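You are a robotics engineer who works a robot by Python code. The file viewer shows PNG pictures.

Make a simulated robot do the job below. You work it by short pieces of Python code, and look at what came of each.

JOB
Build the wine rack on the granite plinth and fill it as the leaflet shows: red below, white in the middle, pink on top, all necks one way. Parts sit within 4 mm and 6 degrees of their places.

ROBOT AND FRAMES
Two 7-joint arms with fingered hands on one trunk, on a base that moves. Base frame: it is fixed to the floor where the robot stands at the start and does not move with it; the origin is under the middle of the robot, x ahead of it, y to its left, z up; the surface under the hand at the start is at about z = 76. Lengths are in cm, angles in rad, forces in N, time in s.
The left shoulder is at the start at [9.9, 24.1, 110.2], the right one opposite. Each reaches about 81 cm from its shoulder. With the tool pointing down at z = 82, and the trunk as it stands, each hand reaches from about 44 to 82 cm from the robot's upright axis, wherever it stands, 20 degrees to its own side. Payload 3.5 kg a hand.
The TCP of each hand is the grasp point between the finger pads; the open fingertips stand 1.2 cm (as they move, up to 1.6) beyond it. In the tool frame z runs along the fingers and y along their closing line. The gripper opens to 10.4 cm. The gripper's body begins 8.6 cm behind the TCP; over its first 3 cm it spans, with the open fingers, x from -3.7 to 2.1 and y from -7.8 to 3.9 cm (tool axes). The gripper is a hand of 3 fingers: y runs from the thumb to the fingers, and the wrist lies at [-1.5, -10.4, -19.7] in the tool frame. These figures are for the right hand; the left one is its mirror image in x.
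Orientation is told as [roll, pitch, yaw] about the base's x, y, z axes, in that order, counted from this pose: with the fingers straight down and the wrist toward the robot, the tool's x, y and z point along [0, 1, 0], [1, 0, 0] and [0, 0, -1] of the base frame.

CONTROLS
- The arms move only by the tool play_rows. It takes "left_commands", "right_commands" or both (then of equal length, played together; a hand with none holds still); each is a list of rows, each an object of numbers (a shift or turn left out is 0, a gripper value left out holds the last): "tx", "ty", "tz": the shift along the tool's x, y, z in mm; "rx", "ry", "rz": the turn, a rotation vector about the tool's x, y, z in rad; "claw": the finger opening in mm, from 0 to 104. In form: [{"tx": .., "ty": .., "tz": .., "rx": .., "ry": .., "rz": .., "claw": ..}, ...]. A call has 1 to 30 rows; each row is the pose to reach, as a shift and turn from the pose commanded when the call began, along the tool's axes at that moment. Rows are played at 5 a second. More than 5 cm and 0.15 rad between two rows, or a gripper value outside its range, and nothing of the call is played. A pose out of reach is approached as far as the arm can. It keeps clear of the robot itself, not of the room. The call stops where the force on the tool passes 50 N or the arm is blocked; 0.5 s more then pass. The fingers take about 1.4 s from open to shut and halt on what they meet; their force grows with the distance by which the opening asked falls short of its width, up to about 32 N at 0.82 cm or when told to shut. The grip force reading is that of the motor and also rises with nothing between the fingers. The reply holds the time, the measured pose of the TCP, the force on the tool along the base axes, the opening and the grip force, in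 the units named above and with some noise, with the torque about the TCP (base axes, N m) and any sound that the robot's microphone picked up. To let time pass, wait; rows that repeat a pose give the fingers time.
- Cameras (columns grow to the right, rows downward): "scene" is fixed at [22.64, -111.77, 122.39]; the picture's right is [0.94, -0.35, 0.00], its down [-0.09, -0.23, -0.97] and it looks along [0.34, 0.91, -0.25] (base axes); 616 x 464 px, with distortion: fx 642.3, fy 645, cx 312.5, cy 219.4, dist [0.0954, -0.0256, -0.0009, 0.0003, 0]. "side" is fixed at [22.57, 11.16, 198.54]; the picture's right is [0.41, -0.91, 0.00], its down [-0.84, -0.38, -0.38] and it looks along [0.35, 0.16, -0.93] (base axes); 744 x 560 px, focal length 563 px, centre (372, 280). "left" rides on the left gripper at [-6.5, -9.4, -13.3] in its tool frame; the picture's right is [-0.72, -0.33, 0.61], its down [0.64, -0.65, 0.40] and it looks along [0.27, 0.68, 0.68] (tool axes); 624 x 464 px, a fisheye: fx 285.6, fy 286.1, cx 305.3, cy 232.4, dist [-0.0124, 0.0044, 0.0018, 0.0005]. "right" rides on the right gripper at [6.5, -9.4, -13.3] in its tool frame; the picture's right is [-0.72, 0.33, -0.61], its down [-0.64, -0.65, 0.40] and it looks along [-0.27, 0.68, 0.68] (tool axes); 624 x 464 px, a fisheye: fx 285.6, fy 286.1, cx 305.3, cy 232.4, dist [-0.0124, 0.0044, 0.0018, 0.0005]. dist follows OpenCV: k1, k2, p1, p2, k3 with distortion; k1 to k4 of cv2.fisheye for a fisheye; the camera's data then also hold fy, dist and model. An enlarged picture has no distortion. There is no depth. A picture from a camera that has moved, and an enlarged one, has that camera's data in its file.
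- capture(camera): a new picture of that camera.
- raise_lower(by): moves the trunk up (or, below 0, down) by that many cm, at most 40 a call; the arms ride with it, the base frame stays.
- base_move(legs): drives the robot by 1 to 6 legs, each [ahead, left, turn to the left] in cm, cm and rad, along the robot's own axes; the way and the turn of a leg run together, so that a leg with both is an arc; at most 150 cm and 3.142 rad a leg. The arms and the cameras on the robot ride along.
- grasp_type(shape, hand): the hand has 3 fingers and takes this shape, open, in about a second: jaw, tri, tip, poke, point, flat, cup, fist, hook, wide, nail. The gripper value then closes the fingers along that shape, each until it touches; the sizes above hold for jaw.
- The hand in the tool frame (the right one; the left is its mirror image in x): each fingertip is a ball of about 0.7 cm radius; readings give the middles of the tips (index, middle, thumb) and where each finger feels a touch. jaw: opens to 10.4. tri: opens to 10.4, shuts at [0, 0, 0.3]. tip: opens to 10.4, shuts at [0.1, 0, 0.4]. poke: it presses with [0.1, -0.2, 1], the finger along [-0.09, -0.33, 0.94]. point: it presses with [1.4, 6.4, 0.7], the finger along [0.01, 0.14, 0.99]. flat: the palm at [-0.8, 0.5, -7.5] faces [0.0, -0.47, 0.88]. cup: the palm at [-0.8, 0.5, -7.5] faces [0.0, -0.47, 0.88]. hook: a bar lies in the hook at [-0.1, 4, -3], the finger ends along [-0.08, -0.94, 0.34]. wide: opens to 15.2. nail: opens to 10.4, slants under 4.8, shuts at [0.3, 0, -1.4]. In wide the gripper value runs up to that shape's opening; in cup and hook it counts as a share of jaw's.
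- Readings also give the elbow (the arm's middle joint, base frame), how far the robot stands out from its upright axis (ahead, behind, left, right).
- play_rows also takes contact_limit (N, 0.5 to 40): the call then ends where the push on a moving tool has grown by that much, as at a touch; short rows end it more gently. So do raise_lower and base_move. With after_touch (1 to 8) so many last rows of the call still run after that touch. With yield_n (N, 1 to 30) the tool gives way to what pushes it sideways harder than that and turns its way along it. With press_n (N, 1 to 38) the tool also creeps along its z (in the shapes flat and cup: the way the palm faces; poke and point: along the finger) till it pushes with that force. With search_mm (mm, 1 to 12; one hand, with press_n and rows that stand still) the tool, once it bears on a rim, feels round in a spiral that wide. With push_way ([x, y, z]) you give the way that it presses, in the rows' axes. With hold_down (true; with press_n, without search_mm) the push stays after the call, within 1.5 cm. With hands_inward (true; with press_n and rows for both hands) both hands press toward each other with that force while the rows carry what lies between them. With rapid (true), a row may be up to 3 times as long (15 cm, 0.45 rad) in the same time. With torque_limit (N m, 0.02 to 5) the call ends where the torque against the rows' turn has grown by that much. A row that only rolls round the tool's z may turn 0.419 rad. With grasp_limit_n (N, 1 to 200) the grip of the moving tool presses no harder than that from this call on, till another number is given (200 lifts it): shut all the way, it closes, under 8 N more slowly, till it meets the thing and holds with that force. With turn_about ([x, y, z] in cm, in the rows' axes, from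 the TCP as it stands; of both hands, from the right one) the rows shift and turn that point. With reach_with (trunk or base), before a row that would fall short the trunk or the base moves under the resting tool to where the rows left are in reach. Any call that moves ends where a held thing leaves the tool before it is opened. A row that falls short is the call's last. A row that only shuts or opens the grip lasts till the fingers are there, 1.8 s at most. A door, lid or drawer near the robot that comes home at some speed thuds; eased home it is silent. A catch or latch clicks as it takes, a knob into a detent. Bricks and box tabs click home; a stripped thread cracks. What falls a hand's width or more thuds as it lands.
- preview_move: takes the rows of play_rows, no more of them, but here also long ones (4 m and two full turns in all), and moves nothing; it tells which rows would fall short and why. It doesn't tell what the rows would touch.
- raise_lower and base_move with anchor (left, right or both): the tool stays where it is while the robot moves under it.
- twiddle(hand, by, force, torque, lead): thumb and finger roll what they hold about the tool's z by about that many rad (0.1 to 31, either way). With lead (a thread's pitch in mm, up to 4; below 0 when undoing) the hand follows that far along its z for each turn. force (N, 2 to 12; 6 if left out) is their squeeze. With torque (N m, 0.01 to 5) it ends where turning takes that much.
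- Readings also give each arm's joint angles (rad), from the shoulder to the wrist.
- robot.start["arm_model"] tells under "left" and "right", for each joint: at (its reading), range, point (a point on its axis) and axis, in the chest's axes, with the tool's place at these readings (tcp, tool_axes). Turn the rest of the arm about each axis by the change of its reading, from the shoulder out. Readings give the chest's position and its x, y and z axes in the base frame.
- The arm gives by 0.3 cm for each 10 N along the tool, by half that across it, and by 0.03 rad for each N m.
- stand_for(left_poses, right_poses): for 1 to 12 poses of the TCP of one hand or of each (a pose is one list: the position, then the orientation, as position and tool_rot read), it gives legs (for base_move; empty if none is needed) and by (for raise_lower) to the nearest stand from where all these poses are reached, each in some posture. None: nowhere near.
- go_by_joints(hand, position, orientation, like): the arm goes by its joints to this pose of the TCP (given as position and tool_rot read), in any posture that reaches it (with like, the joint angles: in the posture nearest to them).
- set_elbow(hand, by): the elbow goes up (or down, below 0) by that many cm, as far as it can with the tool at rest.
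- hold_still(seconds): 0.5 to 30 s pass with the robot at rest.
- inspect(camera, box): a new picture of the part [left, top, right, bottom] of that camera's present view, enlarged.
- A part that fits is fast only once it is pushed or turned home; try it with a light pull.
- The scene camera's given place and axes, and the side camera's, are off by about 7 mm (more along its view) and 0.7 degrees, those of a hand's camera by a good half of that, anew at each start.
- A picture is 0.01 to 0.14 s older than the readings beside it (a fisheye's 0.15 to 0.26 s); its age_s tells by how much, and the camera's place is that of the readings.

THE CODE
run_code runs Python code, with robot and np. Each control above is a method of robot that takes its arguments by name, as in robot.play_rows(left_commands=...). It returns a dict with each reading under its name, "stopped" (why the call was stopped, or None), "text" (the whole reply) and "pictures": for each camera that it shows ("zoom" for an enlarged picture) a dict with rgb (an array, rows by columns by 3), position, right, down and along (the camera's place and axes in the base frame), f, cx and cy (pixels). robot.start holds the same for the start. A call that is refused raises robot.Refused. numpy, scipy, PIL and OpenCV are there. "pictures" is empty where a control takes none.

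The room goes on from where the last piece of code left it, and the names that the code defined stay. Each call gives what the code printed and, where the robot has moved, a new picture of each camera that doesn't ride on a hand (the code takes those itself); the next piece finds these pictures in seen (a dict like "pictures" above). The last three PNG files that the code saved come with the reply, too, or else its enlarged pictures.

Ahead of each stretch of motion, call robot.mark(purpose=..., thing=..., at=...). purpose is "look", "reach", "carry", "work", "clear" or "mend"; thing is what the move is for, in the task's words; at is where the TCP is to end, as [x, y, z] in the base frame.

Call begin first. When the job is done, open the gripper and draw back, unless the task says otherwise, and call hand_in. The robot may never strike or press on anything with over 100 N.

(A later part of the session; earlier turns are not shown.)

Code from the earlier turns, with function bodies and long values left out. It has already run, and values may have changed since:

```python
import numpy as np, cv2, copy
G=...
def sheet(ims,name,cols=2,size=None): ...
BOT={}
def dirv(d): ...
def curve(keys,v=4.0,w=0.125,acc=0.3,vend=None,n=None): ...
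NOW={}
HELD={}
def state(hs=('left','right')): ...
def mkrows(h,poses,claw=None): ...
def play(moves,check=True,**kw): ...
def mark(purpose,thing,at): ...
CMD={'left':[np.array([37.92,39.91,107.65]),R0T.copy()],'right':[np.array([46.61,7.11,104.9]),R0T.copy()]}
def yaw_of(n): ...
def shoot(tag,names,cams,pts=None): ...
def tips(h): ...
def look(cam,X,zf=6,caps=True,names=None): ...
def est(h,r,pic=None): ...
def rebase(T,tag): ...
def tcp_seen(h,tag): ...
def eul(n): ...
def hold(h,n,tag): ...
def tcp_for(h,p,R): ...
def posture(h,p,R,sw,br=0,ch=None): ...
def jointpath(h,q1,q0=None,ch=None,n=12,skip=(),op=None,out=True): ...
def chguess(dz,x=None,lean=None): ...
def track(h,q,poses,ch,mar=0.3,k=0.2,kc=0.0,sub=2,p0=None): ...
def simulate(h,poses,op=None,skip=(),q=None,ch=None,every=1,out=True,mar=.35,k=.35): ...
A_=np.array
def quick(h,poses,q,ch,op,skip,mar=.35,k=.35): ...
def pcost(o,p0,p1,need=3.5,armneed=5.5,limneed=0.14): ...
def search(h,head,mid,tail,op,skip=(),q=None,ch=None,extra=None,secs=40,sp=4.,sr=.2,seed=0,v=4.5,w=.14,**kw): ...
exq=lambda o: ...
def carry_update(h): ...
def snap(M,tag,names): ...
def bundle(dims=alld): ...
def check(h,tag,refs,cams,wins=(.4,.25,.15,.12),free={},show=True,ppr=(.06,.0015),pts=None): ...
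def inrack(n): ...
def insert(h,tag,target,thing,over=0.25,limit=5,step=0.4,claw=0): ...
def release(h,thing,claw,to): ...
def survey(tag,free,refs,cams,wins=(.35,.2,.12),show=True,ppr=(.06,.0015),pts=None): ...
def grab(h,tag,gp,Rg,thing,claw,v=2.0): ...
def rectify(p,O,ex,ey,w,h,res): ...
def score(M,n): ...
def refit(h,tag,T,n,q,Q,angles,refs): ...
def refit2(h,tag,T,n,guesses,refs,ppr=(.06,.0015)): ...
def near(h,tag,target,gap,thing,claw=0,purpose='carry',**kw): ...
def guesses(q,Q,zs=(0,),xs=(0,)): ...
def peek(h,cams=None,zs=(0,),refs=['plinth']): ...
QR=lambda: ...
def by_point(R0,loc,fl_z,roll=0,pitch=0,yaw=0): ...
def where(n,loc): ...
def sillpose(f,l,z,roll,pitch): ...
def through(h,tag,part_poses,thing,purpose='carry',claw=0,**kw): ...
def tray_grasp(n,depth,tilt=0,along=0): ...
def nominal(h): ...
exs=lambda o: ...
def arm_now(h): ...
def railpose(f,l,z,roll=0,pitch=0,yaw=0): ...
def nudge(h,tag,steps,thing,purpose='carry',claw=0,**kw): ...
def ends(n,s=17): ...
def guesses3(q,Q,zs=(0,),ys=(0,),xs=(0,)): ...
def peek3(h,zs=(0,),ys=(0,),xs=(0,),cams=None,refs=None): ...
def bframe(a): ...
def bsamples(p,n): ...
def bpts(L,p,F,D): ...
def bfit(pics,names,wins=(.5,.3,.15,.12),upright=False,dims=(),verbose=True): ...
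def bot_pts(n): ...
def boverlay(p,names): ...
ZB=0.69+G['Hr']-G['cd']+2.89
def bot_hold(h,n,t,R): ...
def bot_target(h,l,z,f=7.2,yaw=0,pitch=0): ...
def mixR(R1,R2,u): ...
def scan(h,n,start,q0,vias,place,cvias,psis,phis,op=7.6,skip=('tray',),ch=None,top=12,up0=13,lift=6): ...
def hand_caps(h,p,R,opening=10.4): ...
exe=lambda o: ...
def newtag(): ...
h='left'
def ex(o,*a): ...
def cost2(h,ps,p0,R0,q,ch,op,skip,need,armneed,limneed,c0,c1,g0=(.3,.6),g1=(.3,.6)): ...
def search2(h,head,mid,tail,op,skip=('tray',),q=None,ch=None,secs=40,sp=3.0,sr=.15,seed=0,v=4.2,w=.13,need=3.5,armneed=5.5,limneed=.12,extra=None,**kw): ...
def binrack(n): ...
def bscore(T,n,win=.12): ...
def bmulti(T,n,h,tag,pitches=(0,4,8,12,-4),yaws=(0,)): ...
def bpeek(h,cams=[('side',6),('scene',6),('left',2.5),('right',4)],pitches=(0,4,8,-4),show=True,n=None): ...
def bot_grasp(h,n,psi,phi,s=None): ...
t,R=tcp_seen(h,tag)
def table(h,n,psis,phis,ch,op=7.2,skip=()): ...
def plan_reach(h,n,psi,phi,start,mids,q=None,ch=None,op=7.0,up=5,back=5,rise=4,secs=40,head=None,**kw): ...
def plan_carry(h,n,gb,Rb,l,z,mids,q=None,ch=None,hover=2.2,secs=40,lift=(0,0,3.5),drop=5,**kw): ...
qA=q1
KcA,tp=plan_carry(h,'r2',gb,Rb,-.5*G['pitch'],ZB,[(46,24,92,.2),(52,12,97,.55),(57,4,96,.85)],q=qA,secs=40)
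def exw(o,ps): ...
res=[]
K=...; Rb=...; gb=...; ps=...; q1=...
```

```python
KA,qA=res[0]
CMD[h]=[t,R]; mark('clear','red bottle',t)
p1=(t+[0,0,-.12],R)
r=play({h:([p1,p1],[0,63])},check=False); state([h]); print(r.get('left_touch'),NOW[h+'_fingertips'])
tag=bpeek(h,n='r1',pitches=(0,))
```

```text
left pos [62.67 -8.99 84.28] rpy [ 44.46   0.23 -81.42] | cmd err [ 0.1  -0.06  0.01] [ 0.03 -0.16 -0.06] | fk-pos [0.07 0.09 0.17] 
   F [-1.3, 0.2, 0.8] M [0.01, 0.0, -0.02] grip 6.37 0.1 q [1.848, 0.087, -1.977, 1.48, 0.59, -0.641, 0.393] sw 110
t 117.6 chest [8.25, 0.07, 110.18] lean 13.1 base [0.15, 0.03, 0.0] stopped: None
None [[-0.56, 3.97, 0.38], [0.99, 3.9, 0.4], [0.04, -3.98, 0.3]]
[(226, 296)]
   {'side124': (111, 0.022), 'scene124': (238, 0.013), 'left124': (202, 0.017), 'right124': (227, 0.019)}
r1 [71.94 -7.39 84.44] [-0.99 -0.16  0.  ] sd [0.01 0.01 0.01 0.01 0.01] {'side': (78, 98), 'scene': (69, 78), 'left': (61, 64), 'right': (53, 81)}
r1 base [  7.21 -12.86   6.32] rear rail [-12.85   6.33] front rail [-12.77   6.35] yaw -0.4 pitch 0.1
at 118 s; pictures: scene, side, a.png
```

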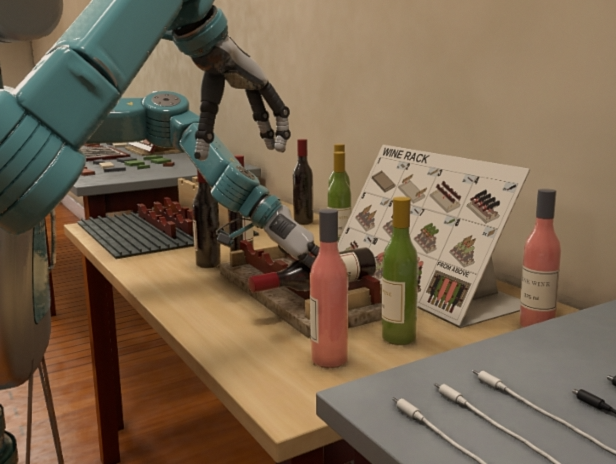

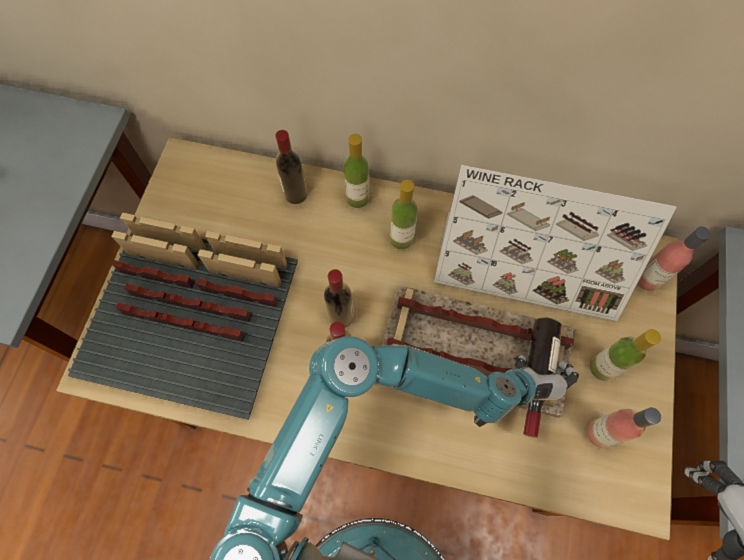

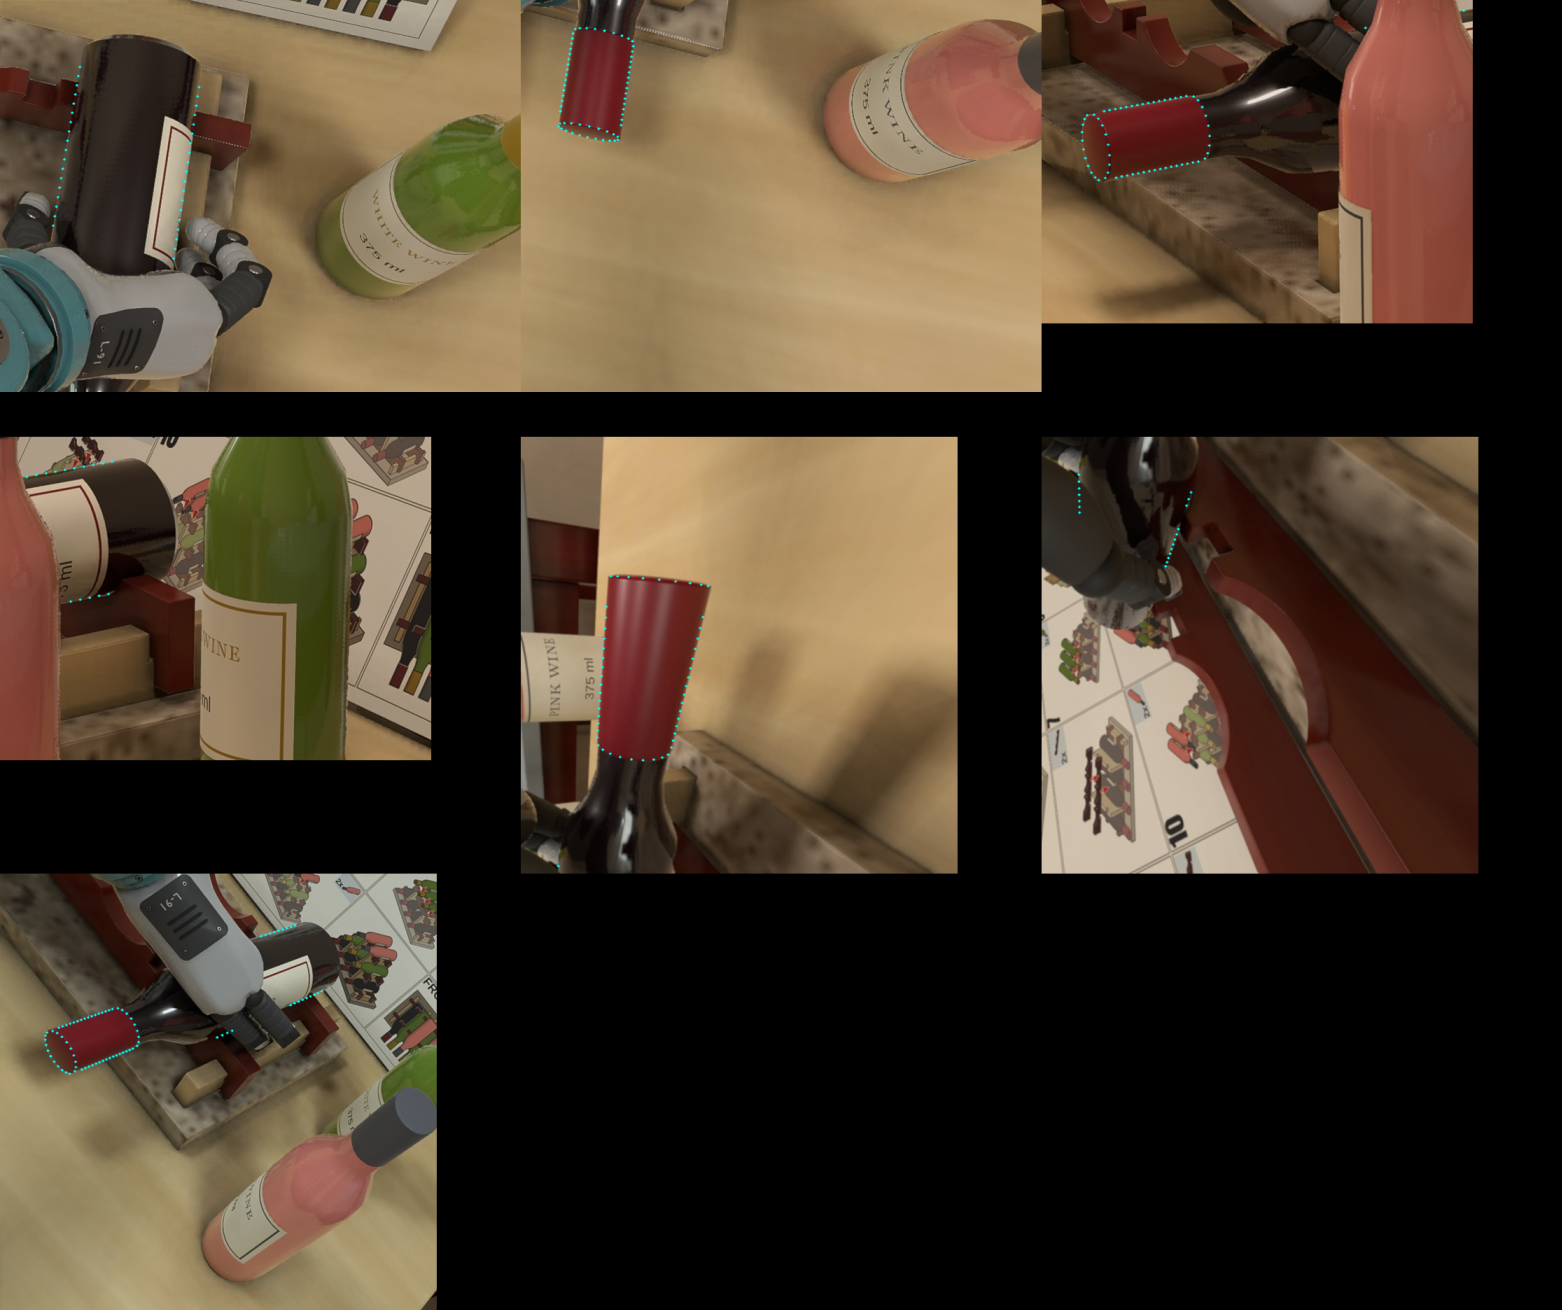

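```python
ZB=6.33
def go(h,K,purpose,thing,claw0,claw1,v=4.5,w=.14,k0=3,close=False,n=None,**kw):
    K=[tuple(CMD[h])]+list(K[1:]); ps=curve(K,v=v,w=w,n=n); cl=[claw0 if i<k0 else claw1 for i in range(len(ps))]
    if close: ps=ps+[ps[-1]]; cl=cl+[0]
    mark(purpose,thing,ps[-1][0]); r=play({h:(ps,cl)},**kw)
    if r: state([h]); print(r.get(h+'_touch'),r[h+'_fingertips'])
    return r
CMD[h]=list(tcp_seen(h,tag)); gb,Rb=KA[-1]
r=go(h,KA,'reach','red bottle',63,76,close=True)
def bgrip(h,n,cams=[('side',6),('scene',6),('left',2.5),('right',5)],show=True):
    tag=newtag(); T=shoot(tag,[],cams,pts=bot_pts(n)); rebase(T,tag); bfit(T,[n],wins=(.6,.35,.2,.12))
    if show: sheet([boverlay(p,[n]) for p in T][:6],'a.png',3,size=.7)
    t,R=tcp_seen(h,tag); bot_hold(h,n,t,R); a=HELD[h][2][:,2]; CMD[h]=[t,R]
    print('in hand: tilt %.1f, s %.2f'%(np.degrees(np.arctan2(-a[2],abs(a[0]))),(t-BOT[n]['p'])@BOT[n]['a']),'off axis',np.round(-HELD[h][1]+(HELD[h][1]@a)*a,2),a); return tag
tag=bgrip(h,'r2')
```

```text
left pos [48.45 29.56 84.56] rpy [-52.08  -0.06  31.91] | cmd err [ 0.12  0.04 -0.01] [-0.04 -0.09 -0.09] | fk-pos [-0.05 -0.06  0.01] 
   F [-0.4, -0.9, 0.2] M [-0.03, 0.02, 0.03] grip 4.55 31.8 q [2.093, 1.587, -2.466, 2.304, -0.143, -0.508, 2.674] sw 108
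t 125.1 chest [8.0, -0.01, 110.33] lean 12.9 base [0.15, 0.03, 0.0] stopped: None
[[-0.51, 2.84, 0.38], [1.03, 2.85, 0.4], [0.04, -2.93, 0.34]] [[-0.65, 3.09, 0.39], [1.05, 3.14, 0.42], [0.01, -3.36, 0.27]]
r2 [48.3  29.52 75.87] [ 0. -0.  1.] sd [0.01 0.01 0.01 0.01 0.01] {'side': (71, 106), 'scene': (95, 101), 'left': (58, 75), 'right': (73, 98)}
in hand: tilt 37.8, s 8.67 off axis [-0.03  0.07  0.04] [-0.79  0.   -0.61]
at 125 s; pictures: scene, side, a.png
```

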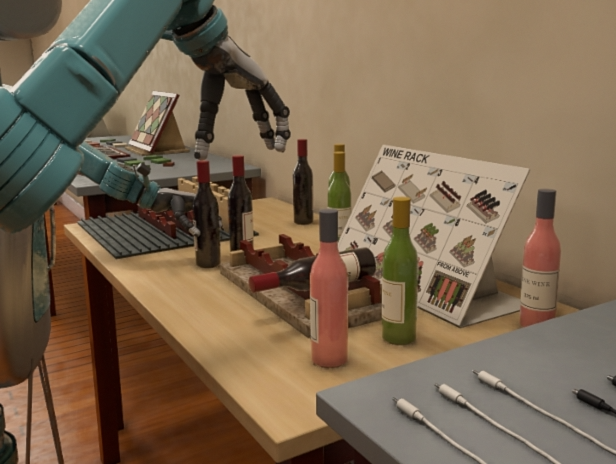

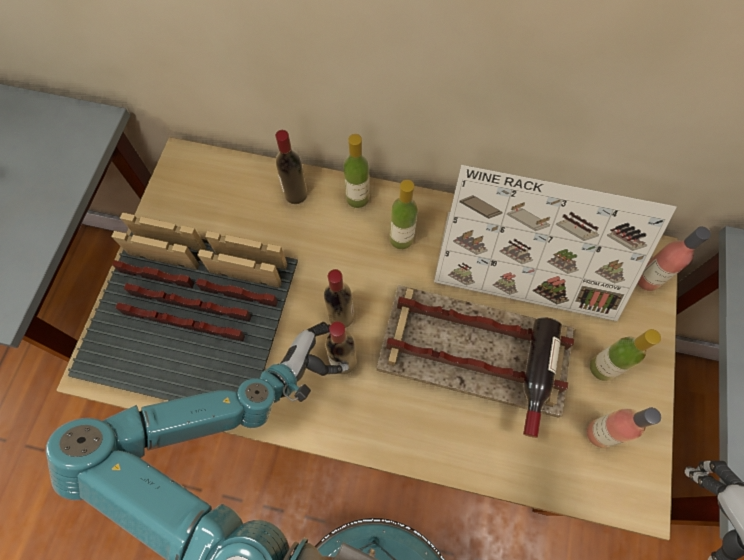

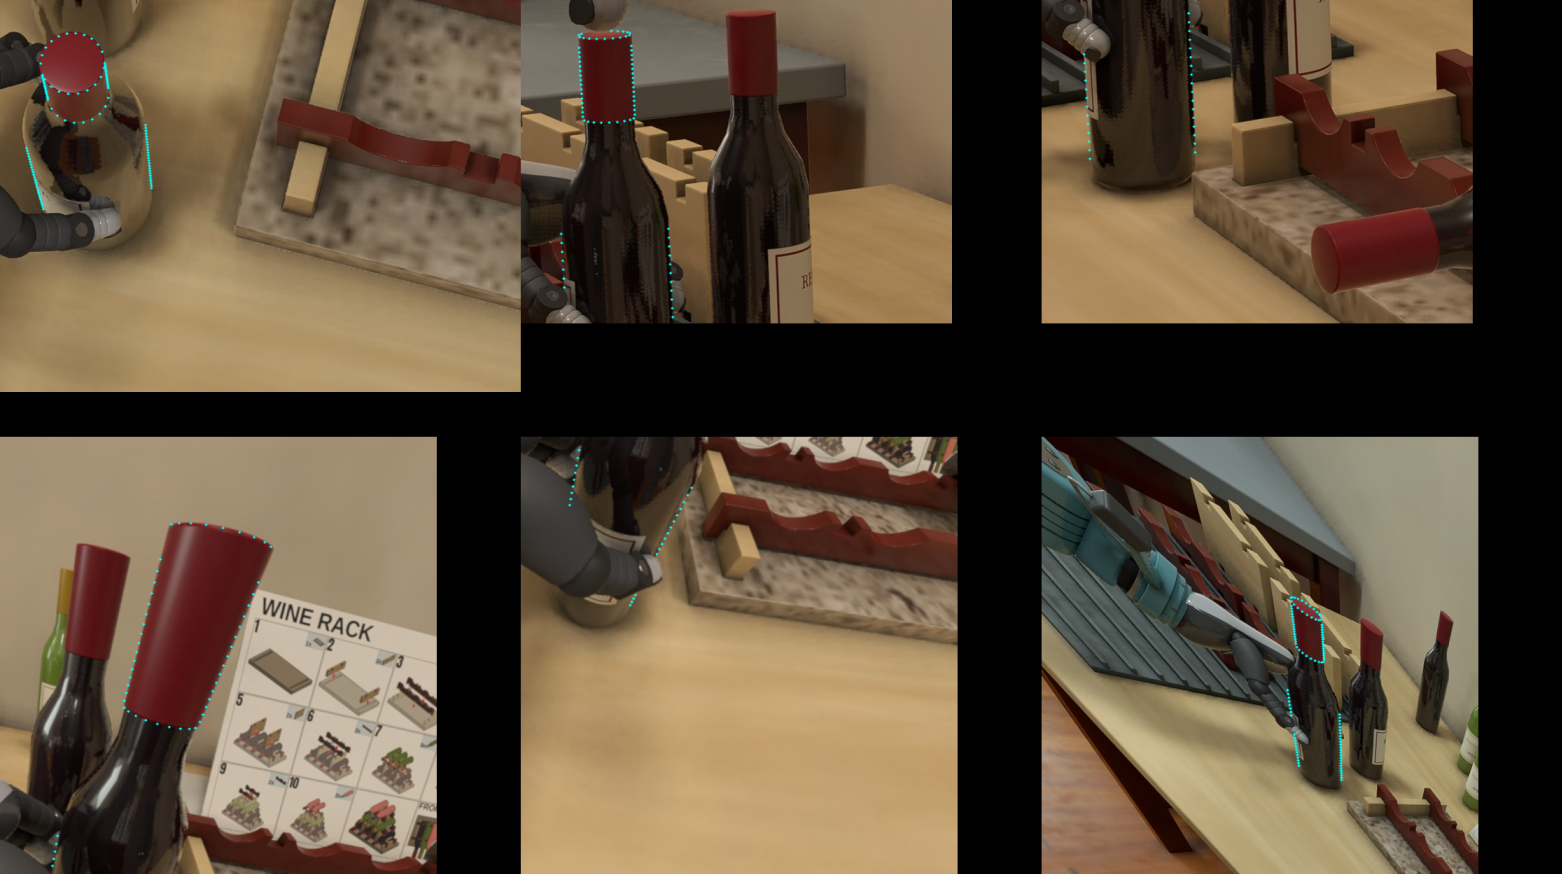

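```python
t,R=CMD[h]
Kc,tp=plan_carry(h,'r2',t,R,-.5*G['pitch'],ZB,[(45,28,93,.1),(52,18,100,.55),(58,4,96,.85)],secs=70,extra=exw,limneed=.1,hover=2.4)
simulate(h,curve(Kc,v=4.0,w=.125),5.2); print(simulate.W)
```

```text
cost 18.5 -> 8.8 in 132 rounds {'hand': 2.5, 'held': -1.1, 'arm': 14.6, 'body': 22.9} {'hand': 1.2, 'held': 1.0, 'arm': 14.7, 'body': 12.0}
   via [41.8 28.2 87. ] [-56.  -4.  23.]
   via [ 55.7  19.9 100. ] [ -9. -40. -30.]
   via [58.4  7.8 95.8] [ 12. -29. -56.]
1 [48.3 29.5 85.3] sw 106 [ 2.03  1.61 -2.37  2.32 -0.07 -0.5   2.61] (13.2, 'tray') (2.5, 'r3') (-0.3, 'table') 
2 [47.5 29.3 87. ] sw 103 [ 2.    1.67 -2.29  2.36  0.04 -0.48  2.46] (14.6, 'tray') (3.3, 'r3') (1.3, 'table') 
3 [46.1 28.5 88.1] sw 101 [ 1.97  1.73 -2.25  2.4   0.03 -0.41  2.38] (15.0, 'tray') (4.7, 'r3') (2.5, 'table') 
4 [45.7 27.5 89.1] sw 101 [ 1.97  1.75 -2.23  2.41 -0.03 -0.35  2.33] (15.2, 'tray') (5.1, 'r3') (3.5, 'table') 
5 [46.1 26.5 90.2] sw 100 [ 1.97  1.72 -2.21  2.41 -0.06 -0.33  2.27] (15.9, 'tray') (5.2, 'r3') (4.7, 'table') 
6 [47.  25.6 91.4] sw 100 [ 1.97  1.68 -2.17  2.4  -0.06 -0.32  2.19] (16.8, 'tray') (5.6, 'r3') (4.5, 'long2') 
7 [48.2 24.5 92.6] sw 99 [ 1.97  1.63 -2.12  2.39 -0.04 -0.31  2.1 ] (18.0, 'tray') (6.3, 'r3') (3.6, 'long2') 
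8 [49.5 23.5 93.9] sw 98 [ 1.99  1.57 -2.08  2.36  0.01 -0.3   1.99] (18.3, 'r3') (6.8, 'r3') (3.5, 'long2') 
9 [50.8 22.3 95. ] sw 98 [ 2.02  1.5  -2.07  2.33  0.06 -0.3   1.87] (16.9, 'r3') (7.5, 'r3') (4.2, 'long2') 
10 [52.2 21.  96.1] sw 98 [ 2.07  1.43 -2.07  2.3   0.11 -0.29  1.76] (15.6, 'r3') (7.9, 'r3') (5.3, 'r3') 
11 [53.6 19.5 97. ] sw 99 [ 2.12  1.35 -2.09  2.26  0.14 -0.28  1.67] (14.3, 'r3') (8.8, 'r3') (6.8, 'r3') 
12 [54.9 17.8 97.6] sw 101 [ 2.17  1.25 -2.12  2.21  0.16 -0.27  1.6 ] (13.0, 'r3') (9.6, 'r3') (8.3, 'long2') 
13 [56.1 15.6 97.7] sw 104 [ 2.21  1.14 -2.15  2.17  0.17 -0.27  1.55] (12.0, 'r3') (9.8, 'r3') (8.7, 'long1') 
14 [57.1 13.2 97.3] sw 108 [ 2.24  1.02 -2.18  2.12  0.18 -0.28  1.5 ] (11.5, 'r3') (10.7, 'r3') (8.6, 'long1') 
15 [57.9 10.8 96.6] sw 112 [ 2.27  0.89 -2.22  2.07  0.2  -0.28  1.46] (11.7, 'r3') (10.8, 'long2') (8.2, 'long1') 
16 [58.6  8.6 95.8] sw 117 [ 2.3   0.76 -2.26  2.02  0.22 -0.29  1.42] (12.5, 'r3') (10.2, 'long2') (7.8, 'long1') 
17 [59.2  6.6 95. ] sw 122 [ 2.33  0.63 -2.3   1.97  0.25 -0.29  1.38] (13.6, 'r3') (9.6, 'long2') (7.3, 'long1') 
18 [59.9  4.9 94.1] sw 128 [ 2.35  0.51 -2.35  1.91  0.28 -0.28  1.33] (15.0, 'r3') (9.1, 'long2') (6.9, 'long1') 
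19 [60.5  3.2 93.2] sw 133 [ 2.37  0.38 -2.39  1.85  0.31 -0.27  1.29] (16.6, 'r3') (8.5, 'long2') (6.4, 'long1') 
20 [61.1  1.7 92. ] sw 138 [ 2.38  0.27 -2.43  1.79  0.35 -0.26  1.24] (18.2, 'r3') (6.7, 'r1') (5.6, 'long1') 
21 [61.5  0.6 90.5] sw 142 [ 2.37  0.17 -2.46  1.74  0.37 -0.26  1.19] (18.9, 'long2') (4.7, 'r1') (4.4, 'long1') 
22 [61.8 -0.2 88.7] sw 144 [ 2.33  0.12 -2.47  1.7   0.39 -0.27  1.14] (17.4, 'long2') (2.7, 'r1') (2.8, 'long1') 
23 [61.9 -0.4 87.4] sw 143 [ 2.29  0.11 -2.46  1.68  0.39 -0.29  1.11] (16.2, 'long2') (1.6, 'r1') (1.5, 'long2') 
24 [61.9 -0.4 86.8] sw 141 [ 2.27  0.12 -2.45  1.68  0.4  -0.3   1.07] (15.7, 'long2') (1.2, 'r1') (0.9, 'long2') 
{'arm': (11.5, 'r3'), 'hand': (1.2, 'r1'), 'held': (-0.3, 'table'), 'short': 0, 'lim': 0.1, 'sw': 142, 'n': 24}
at 125 s; pictures: none, as the robot has not moved
```

```python
def exe(o,ps): return exw(o,ps)+25*max(0,.35-o['lim'][-1])
Kc2,tp=plan_carry(h,'r2',t,R,-.5*G['pitch'],ZB,[(44,27,93,.05),(50,16,100,.45),(58,2,96,.85)],secs=80,extra=exe,limneed=.1,hover=2.4,seed=2)
simulate(h,curve(Kc2,v=4.0,w=.125),5.2); print(simulate.W)
```

```text
cost 41.5 -> 9.0 in 153 rounds {'hand': 2.5, 'held': -1.1, 'arm': 14.6, 'body': 22.9} {'hand': 1.2, 'held': 1.0, 'arm': 16.1, 'body': 11.1}
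   via [41.9 28.4 86.6] [-57.  -2.  25.]
   via [ 57.6  18.1 101.8] [  4. -31. -41.]
   via [58.7  5.8 96.1] [ 21. -18. -62.]
1 [48.3 29.5 85.3] sw 106 [ 2.03  1.61 -2.37  2.32 -0.07 -0.5   2.61] (13.2, 'tray') (2.5, 'r3') (-0.3, 'table') 
2 [47.5 29.3 86.9] sw 103 [ 2.    1.67 -2.29  2.36  0.04 -0.48  2.47] (14.6, 'tray') (3.3, 'r3') (1.3, 'table') 
3 [46.2 28.4 88.1] sw 101 [ 1.97  1.72 -2.24  2.4   0.05 -0.42  2.36] (15.2, 'tray') (4.6, 'r3') (2.5, 'table') 
4 [46.  27.3 89.1] sw 101 [ 1.95  1.72 -2.2   2.41  0.05 -0.38  2.27] (15.8, 'tray') (4.8, 'r3') (3.5, 'table') 
5 [46.5 26.3 90.2] sw 100 [ 1.93  1.69 -2.14  2.41  0.1  -0.37  2.15] (16.9, 'tray') (4.8, 'r3') (4.7, 'table') 
6 [47.4 25.3 91.4] sw 99 [ 1.92  1.65 -2.07  2.41  0.18 -0.36  2.  ] (18.3, 'tray') (5.3, 'r3') (4.3, 'long2') 
7 [48.5 24.3 92.6] sw 97 [ 1.93  1.6  -2.02  2.39  0.28 -0.37  1.84] (18.7, 'r3') (6.2, 'r3') (3.6, 'long2') 
8 [49.7 23.3 93.8] sw 96 [ 1.95  1.54 -1.98  2.37  0.39 -0.38  1.67] (17.5, 'r3') (6.9, 'r3') (3.5, 'long2') 
9 [50.9 22.2 95. ] sw 96 [ 2.    1.48 -1.97  2.34  0.49 -0.39  1.5 ] (16.3, 'r3') (7.4, 'r3') (4.2, 'long2') 
10 [52.2 21.  96.1] sw 96 [ 2.05  1.4  -1.98  2.3   0.58 -0.4   1.36] (15.4, 'r3') (8.1, 'r3') (5.0, 'r3') 
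11 [53.4 19.8 97.1] sw 96 [ 2.11  1.33 -2.    2.26  0.66 -0.4   1.23] (14.6, 'r3') (9.3, 'r3') (6.1, 'r3') 
12 [54.7 18.4 98. ] sw 98 [ 2.17  1.24 -2.02  2.22  0.72 -0.4   1.11] (14.2, 'r3') (10.6, 'r3') (7.7, 'r3') 
13 [55.8 16.8 98.6] sw 100 [ 2.22  1.15 -2.05  2.18  0.76 -0.4   1.02] (14.1, 'r3') (11.0, 'r3') (9.6, 'long1') 
14 [56.9 14.9 98.9] sw 103 [ 2.26  1.05 -2.08  2.13  0.79 -0.39  0.94] (14.2, 'r3') (11.8, 'r3') (10.1, 'long1') 
15 [57.7 12.7 98.7] sw 107 [ 2.28  0.94 -2.1   2.08  0.8  -0.4   0.88] (14.6, 'r3') (13.1, 'long2') (10.2, 'long1') 
16 [58.4 10.2 97.9] sw 110 [ 2.28  0.82 -2.11  2.04  0.8  -0.41  0.84] (15.3, 'r3') (12.5, 'long2') (9.8, 'long1') 
17 [59.   7.6 96.7] sw 114 [ 2.28  0.7  -2.13  1.98  0.8  -0.42  0.8 ] (16.3, 'r3') (11.5, 'long2') (9.1, 'long1') 
18 [59.6  5.4 95.4] sw 118 [ 2.28  0.59 -2.16  1.92  0.8  -0.41  0.74] (17.0, 'r3') (10.5, 'long2') (8.3, 'long1') 
19 [60.3  3.4 94.2] sw 122 [ 2.28  0.47 -2.19  1.86  0.81 -0.4   0.69] (17.8, 'r3') (9.5, 'long2') (7.4, 'long1') 
20 [61.   1.7 92.6] sw 126 [ 2.27  0.37 -2.23  1.79  0.82 -0.39  0.63] (18.5, 'r3') (7.1, 'r1') (6.3, 'long1') 
21 [61.5  0.4 90.8] sw 128 [ 2.24  0.29 -2.25  1.74  0.8  -0.38  0.58] (18.6, 'r3') (4.7, 'r1') (4.7, 'long1') 
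22 [61.9 -0.3 88.7] sw 128 [ 2.19  0.26 -2.25  1.7   0.76 -0.39  0.56] (17.6, 'r3') (2.6, 'r1') (2.8, 'long1') 
23 [61.9 -0.4 87.4] sw 126 [ 2.14  0.25 -2.24  1.68  0.72 -0.41  0.56] (16.4, 'long2') (1.6, 'r1') (1.5, 'long2') 
24 [61.9 -0.4 86.8] sw 126 [ 2.12  0.26 -2.23  1.68  0.71 -0.41  0.56] (15.9, 'long2') (1.2, 'r1') (0.9, 'long2') 
{'arm': (13.2, 'tray'), 'hand': (1.2, 'r1'), 'held': (-0.3, 'table'), 'short': 0, 'lim': 0.1, 'sw': 126, 'n': 24}
at 125 s; pictures: none, as the robot has not moved
```

```python
r=go(h,Kc2,'carry','red bottle',0,0,v=4.0,w=.125)
tag=bpeek(h)
```

```text
left pos [62.24 -0.11 86.85] rpy [ 38.1   -0.11 -80.1 ] | cmd err [0.29 0.31 0.06] [-0.07 -0.27  0.36] | fk-pos [-0.14 -0.29  0.01] 
   F [-0.8, 0.9, -6.2] M [-0.01, -0.1, -0.03] grip 4.24 32.3 q [2.061, 0.291, -2.162, 1.672, 0.726, -0.457, 0.471] sw 121
t 130.4 chest [7.99, -0.08, 110.68] lean 12.7 base [0.15, 0.03, 0.0] stopped: None
[[-0.58, 2.72, 0.45], [1.14, 2.78, 0.48], [-0.09, -2.91, 0.29]] [[-0.76, 3.01, 0.34], [1.05, 3.14, 0.42], [-0.2, -3.39, 0.33]]
[(247, 315), (115, 175), (109, 180), (242, 316)]
   {'side126': (188, 0.02), 'scene126': (142, 0.017), 'left126': (218, 0.018), 'right126': (360, 0.022)}
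r2 [70.5   1.38 86.69] [-0.98 -0.19 -0.01] sd [0.01 0.01 0.02 0.02 0.01] {'side': (79, 85), 'scene': (53, 66), 'left': (73, 83), 'right': (61, 79)}
r2 base [ 7.26 -3.98  8.58] rear rail [-4.02  8.56] front rail [-4.2   8.47] yaw 1.0 pitch -0.5
in hand: tilt 37.6, s 8.60 off axis [ 0.13  0.02 -0.16]
at 130 s; pictures: scene, side, a.png
```

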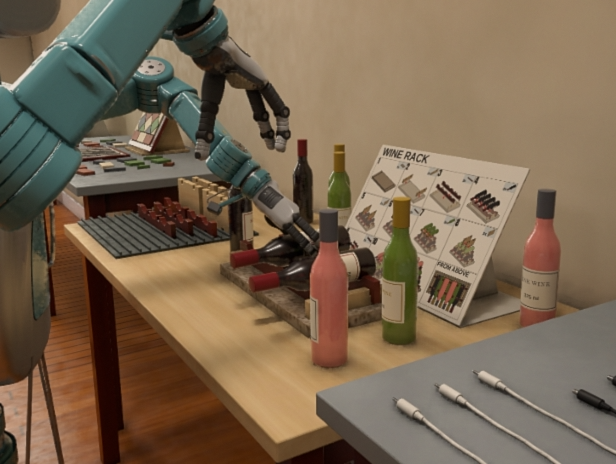

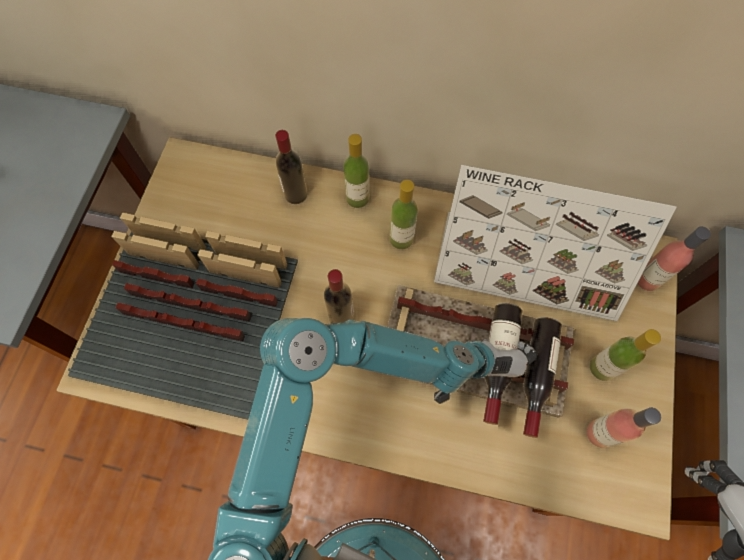

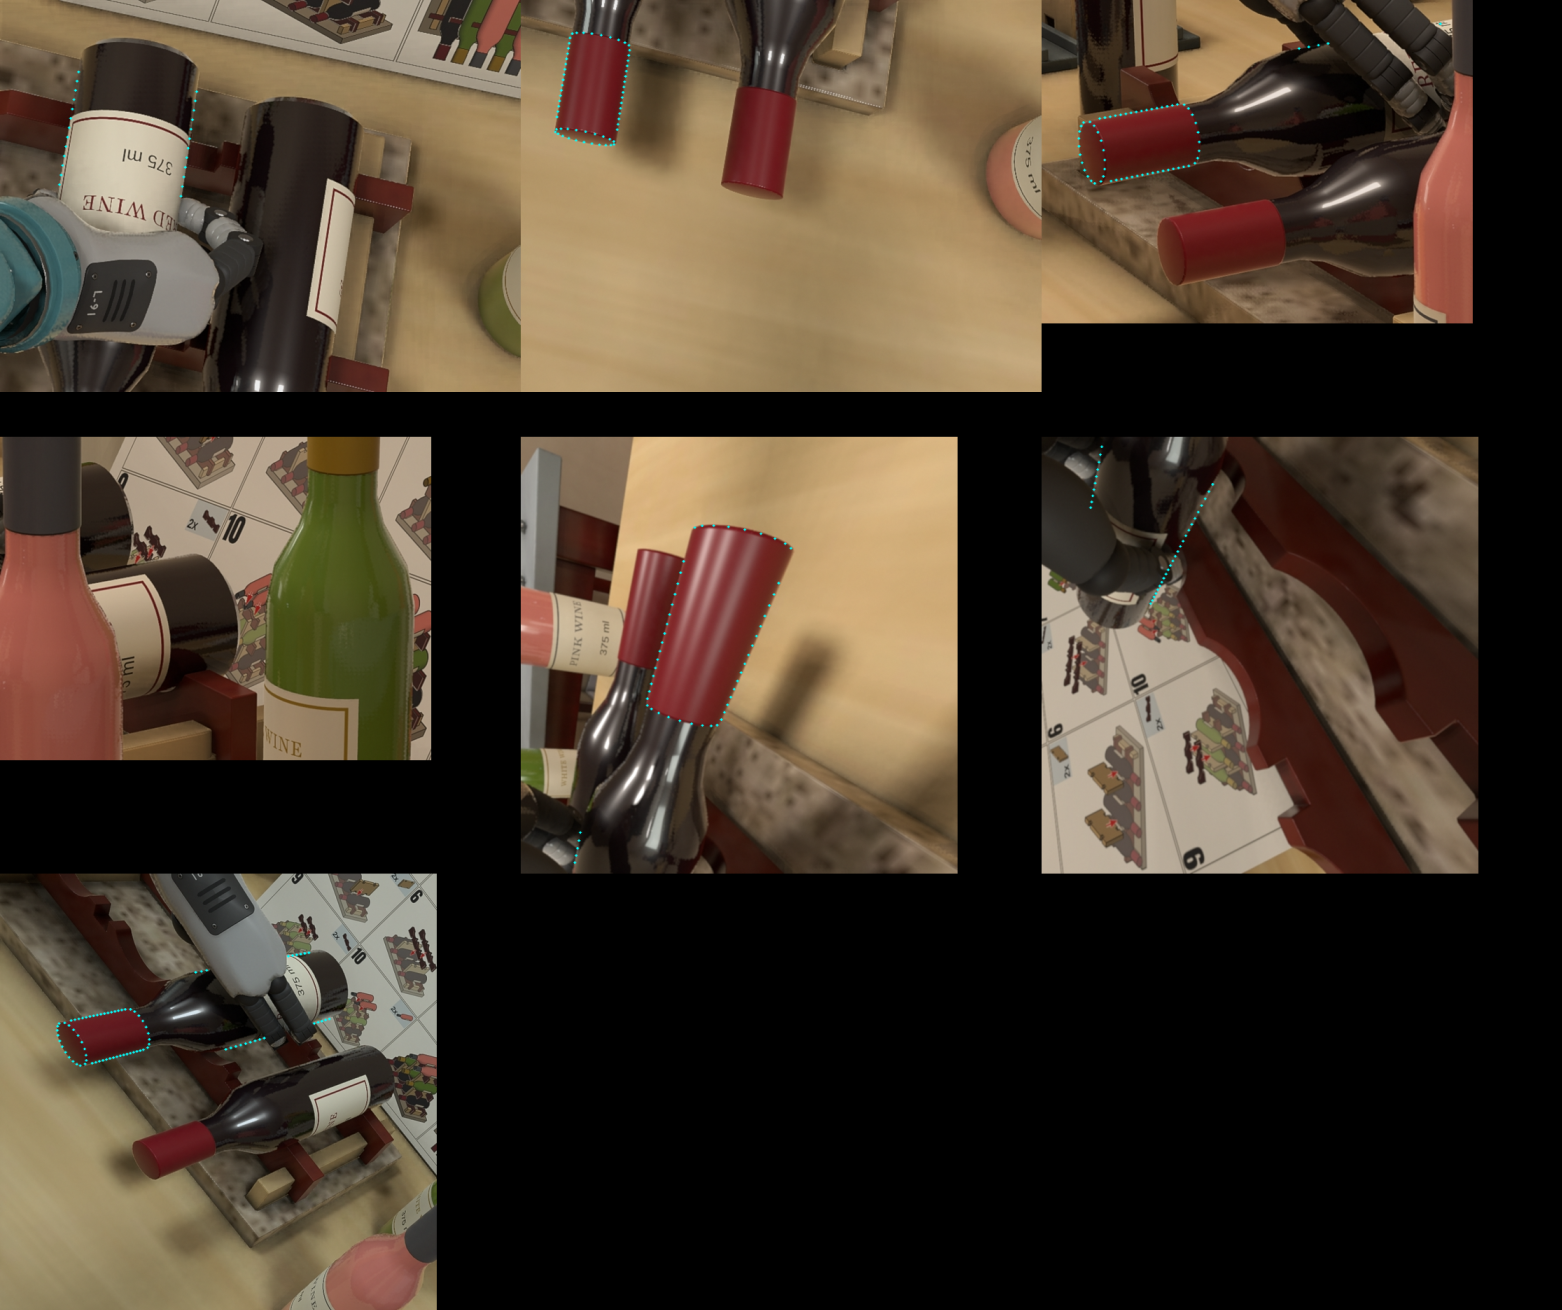

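```python
def blay(h,tag,l,z,thing,limit=5,dry=False,f=7.2,over=.25):
    t,R=tcp_seen(h,tag); CMD[h]=[t,R]; tp,tR=bot_target(h,l,z,f=f); H=t[2]-tp[2]
    ps=curve([(t,R),(tp+[0,0,max(H*.55,.7)],tR),(tp+[0,0,.5],tR)],v=1.0,w=.05)+[(tp+[0,0,zz],tR) for zz in(.2,0,-over)]
    simulate(h,ps,5.0,skip=(),out=False); print(simulate.W)
    if dry: return
    mark('carry',thing,tp); r=play({h:(ps,0)},contact_limit=limit); state([h]); print(r.get(h+'_touch')); return r
r=blay(h,tag,-.5*G['pitch'],ZB,'red bottle')
tag=bpeek(h,pitches=(0,3))
```

```text
{'arm': (13.7, 'r3'), 'hand': (0.6, 'r1'), 'held': (-1.7, 'long2'), 'short': 0, 'lim': 0.4, 'sw': 120, 'n': 9}
left pos [61.95 -0.42 84.71] rpy [ 37.53   0.17 -81.42] | cmd err [-0.06 -0.05  0.31] [ 0.16  0.06 -0.24] | fk-pos [ 0.02 -0.1  -0.13] 
   F [0.6, 0.7, -1.2] M [0.0, -0.03, 0.13] grip 4.25 31.7 q [2.005, 0.284, -2.164, 1.641, 0.693, -0.436, 0.457] sw 120
t 132.7 chest [7.97, -0.08, 110.68] lean 12.7 base [0.15, 0.03, 0.0] stopped: None
[[-0.58, 2.73, 0.44], [1.15, 2.79, 0.45], [-0.14, -2.9, 0.33]]
[(251, 311), (248, 310)]
   {'side127': (189, 0.025), 'scene127': (227, 0.015), 'left127': (194, 0.021), 'right127': (302, 0.02)}
r2 [70.44  0.95 84.42] [-0.99 -0.16  0.  ] sd [0.01 0.01 0.02 0.02 0.01] {'side': (83, 85), 'scene': (58, 64), 'left': (71, 78), 'right': (55, 81)}
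r2 base [ 7.13 -4.39  6.31] rear rail [-4.37  6.31] front rail [-4.28  6.35] yaw -0.6 pitch 0.2
in hand: tilt 37.8, s 8.66 off axis [ 0.08 -0.   -0.1 ]
at 133 s; pictures: scene, side, a.png
```

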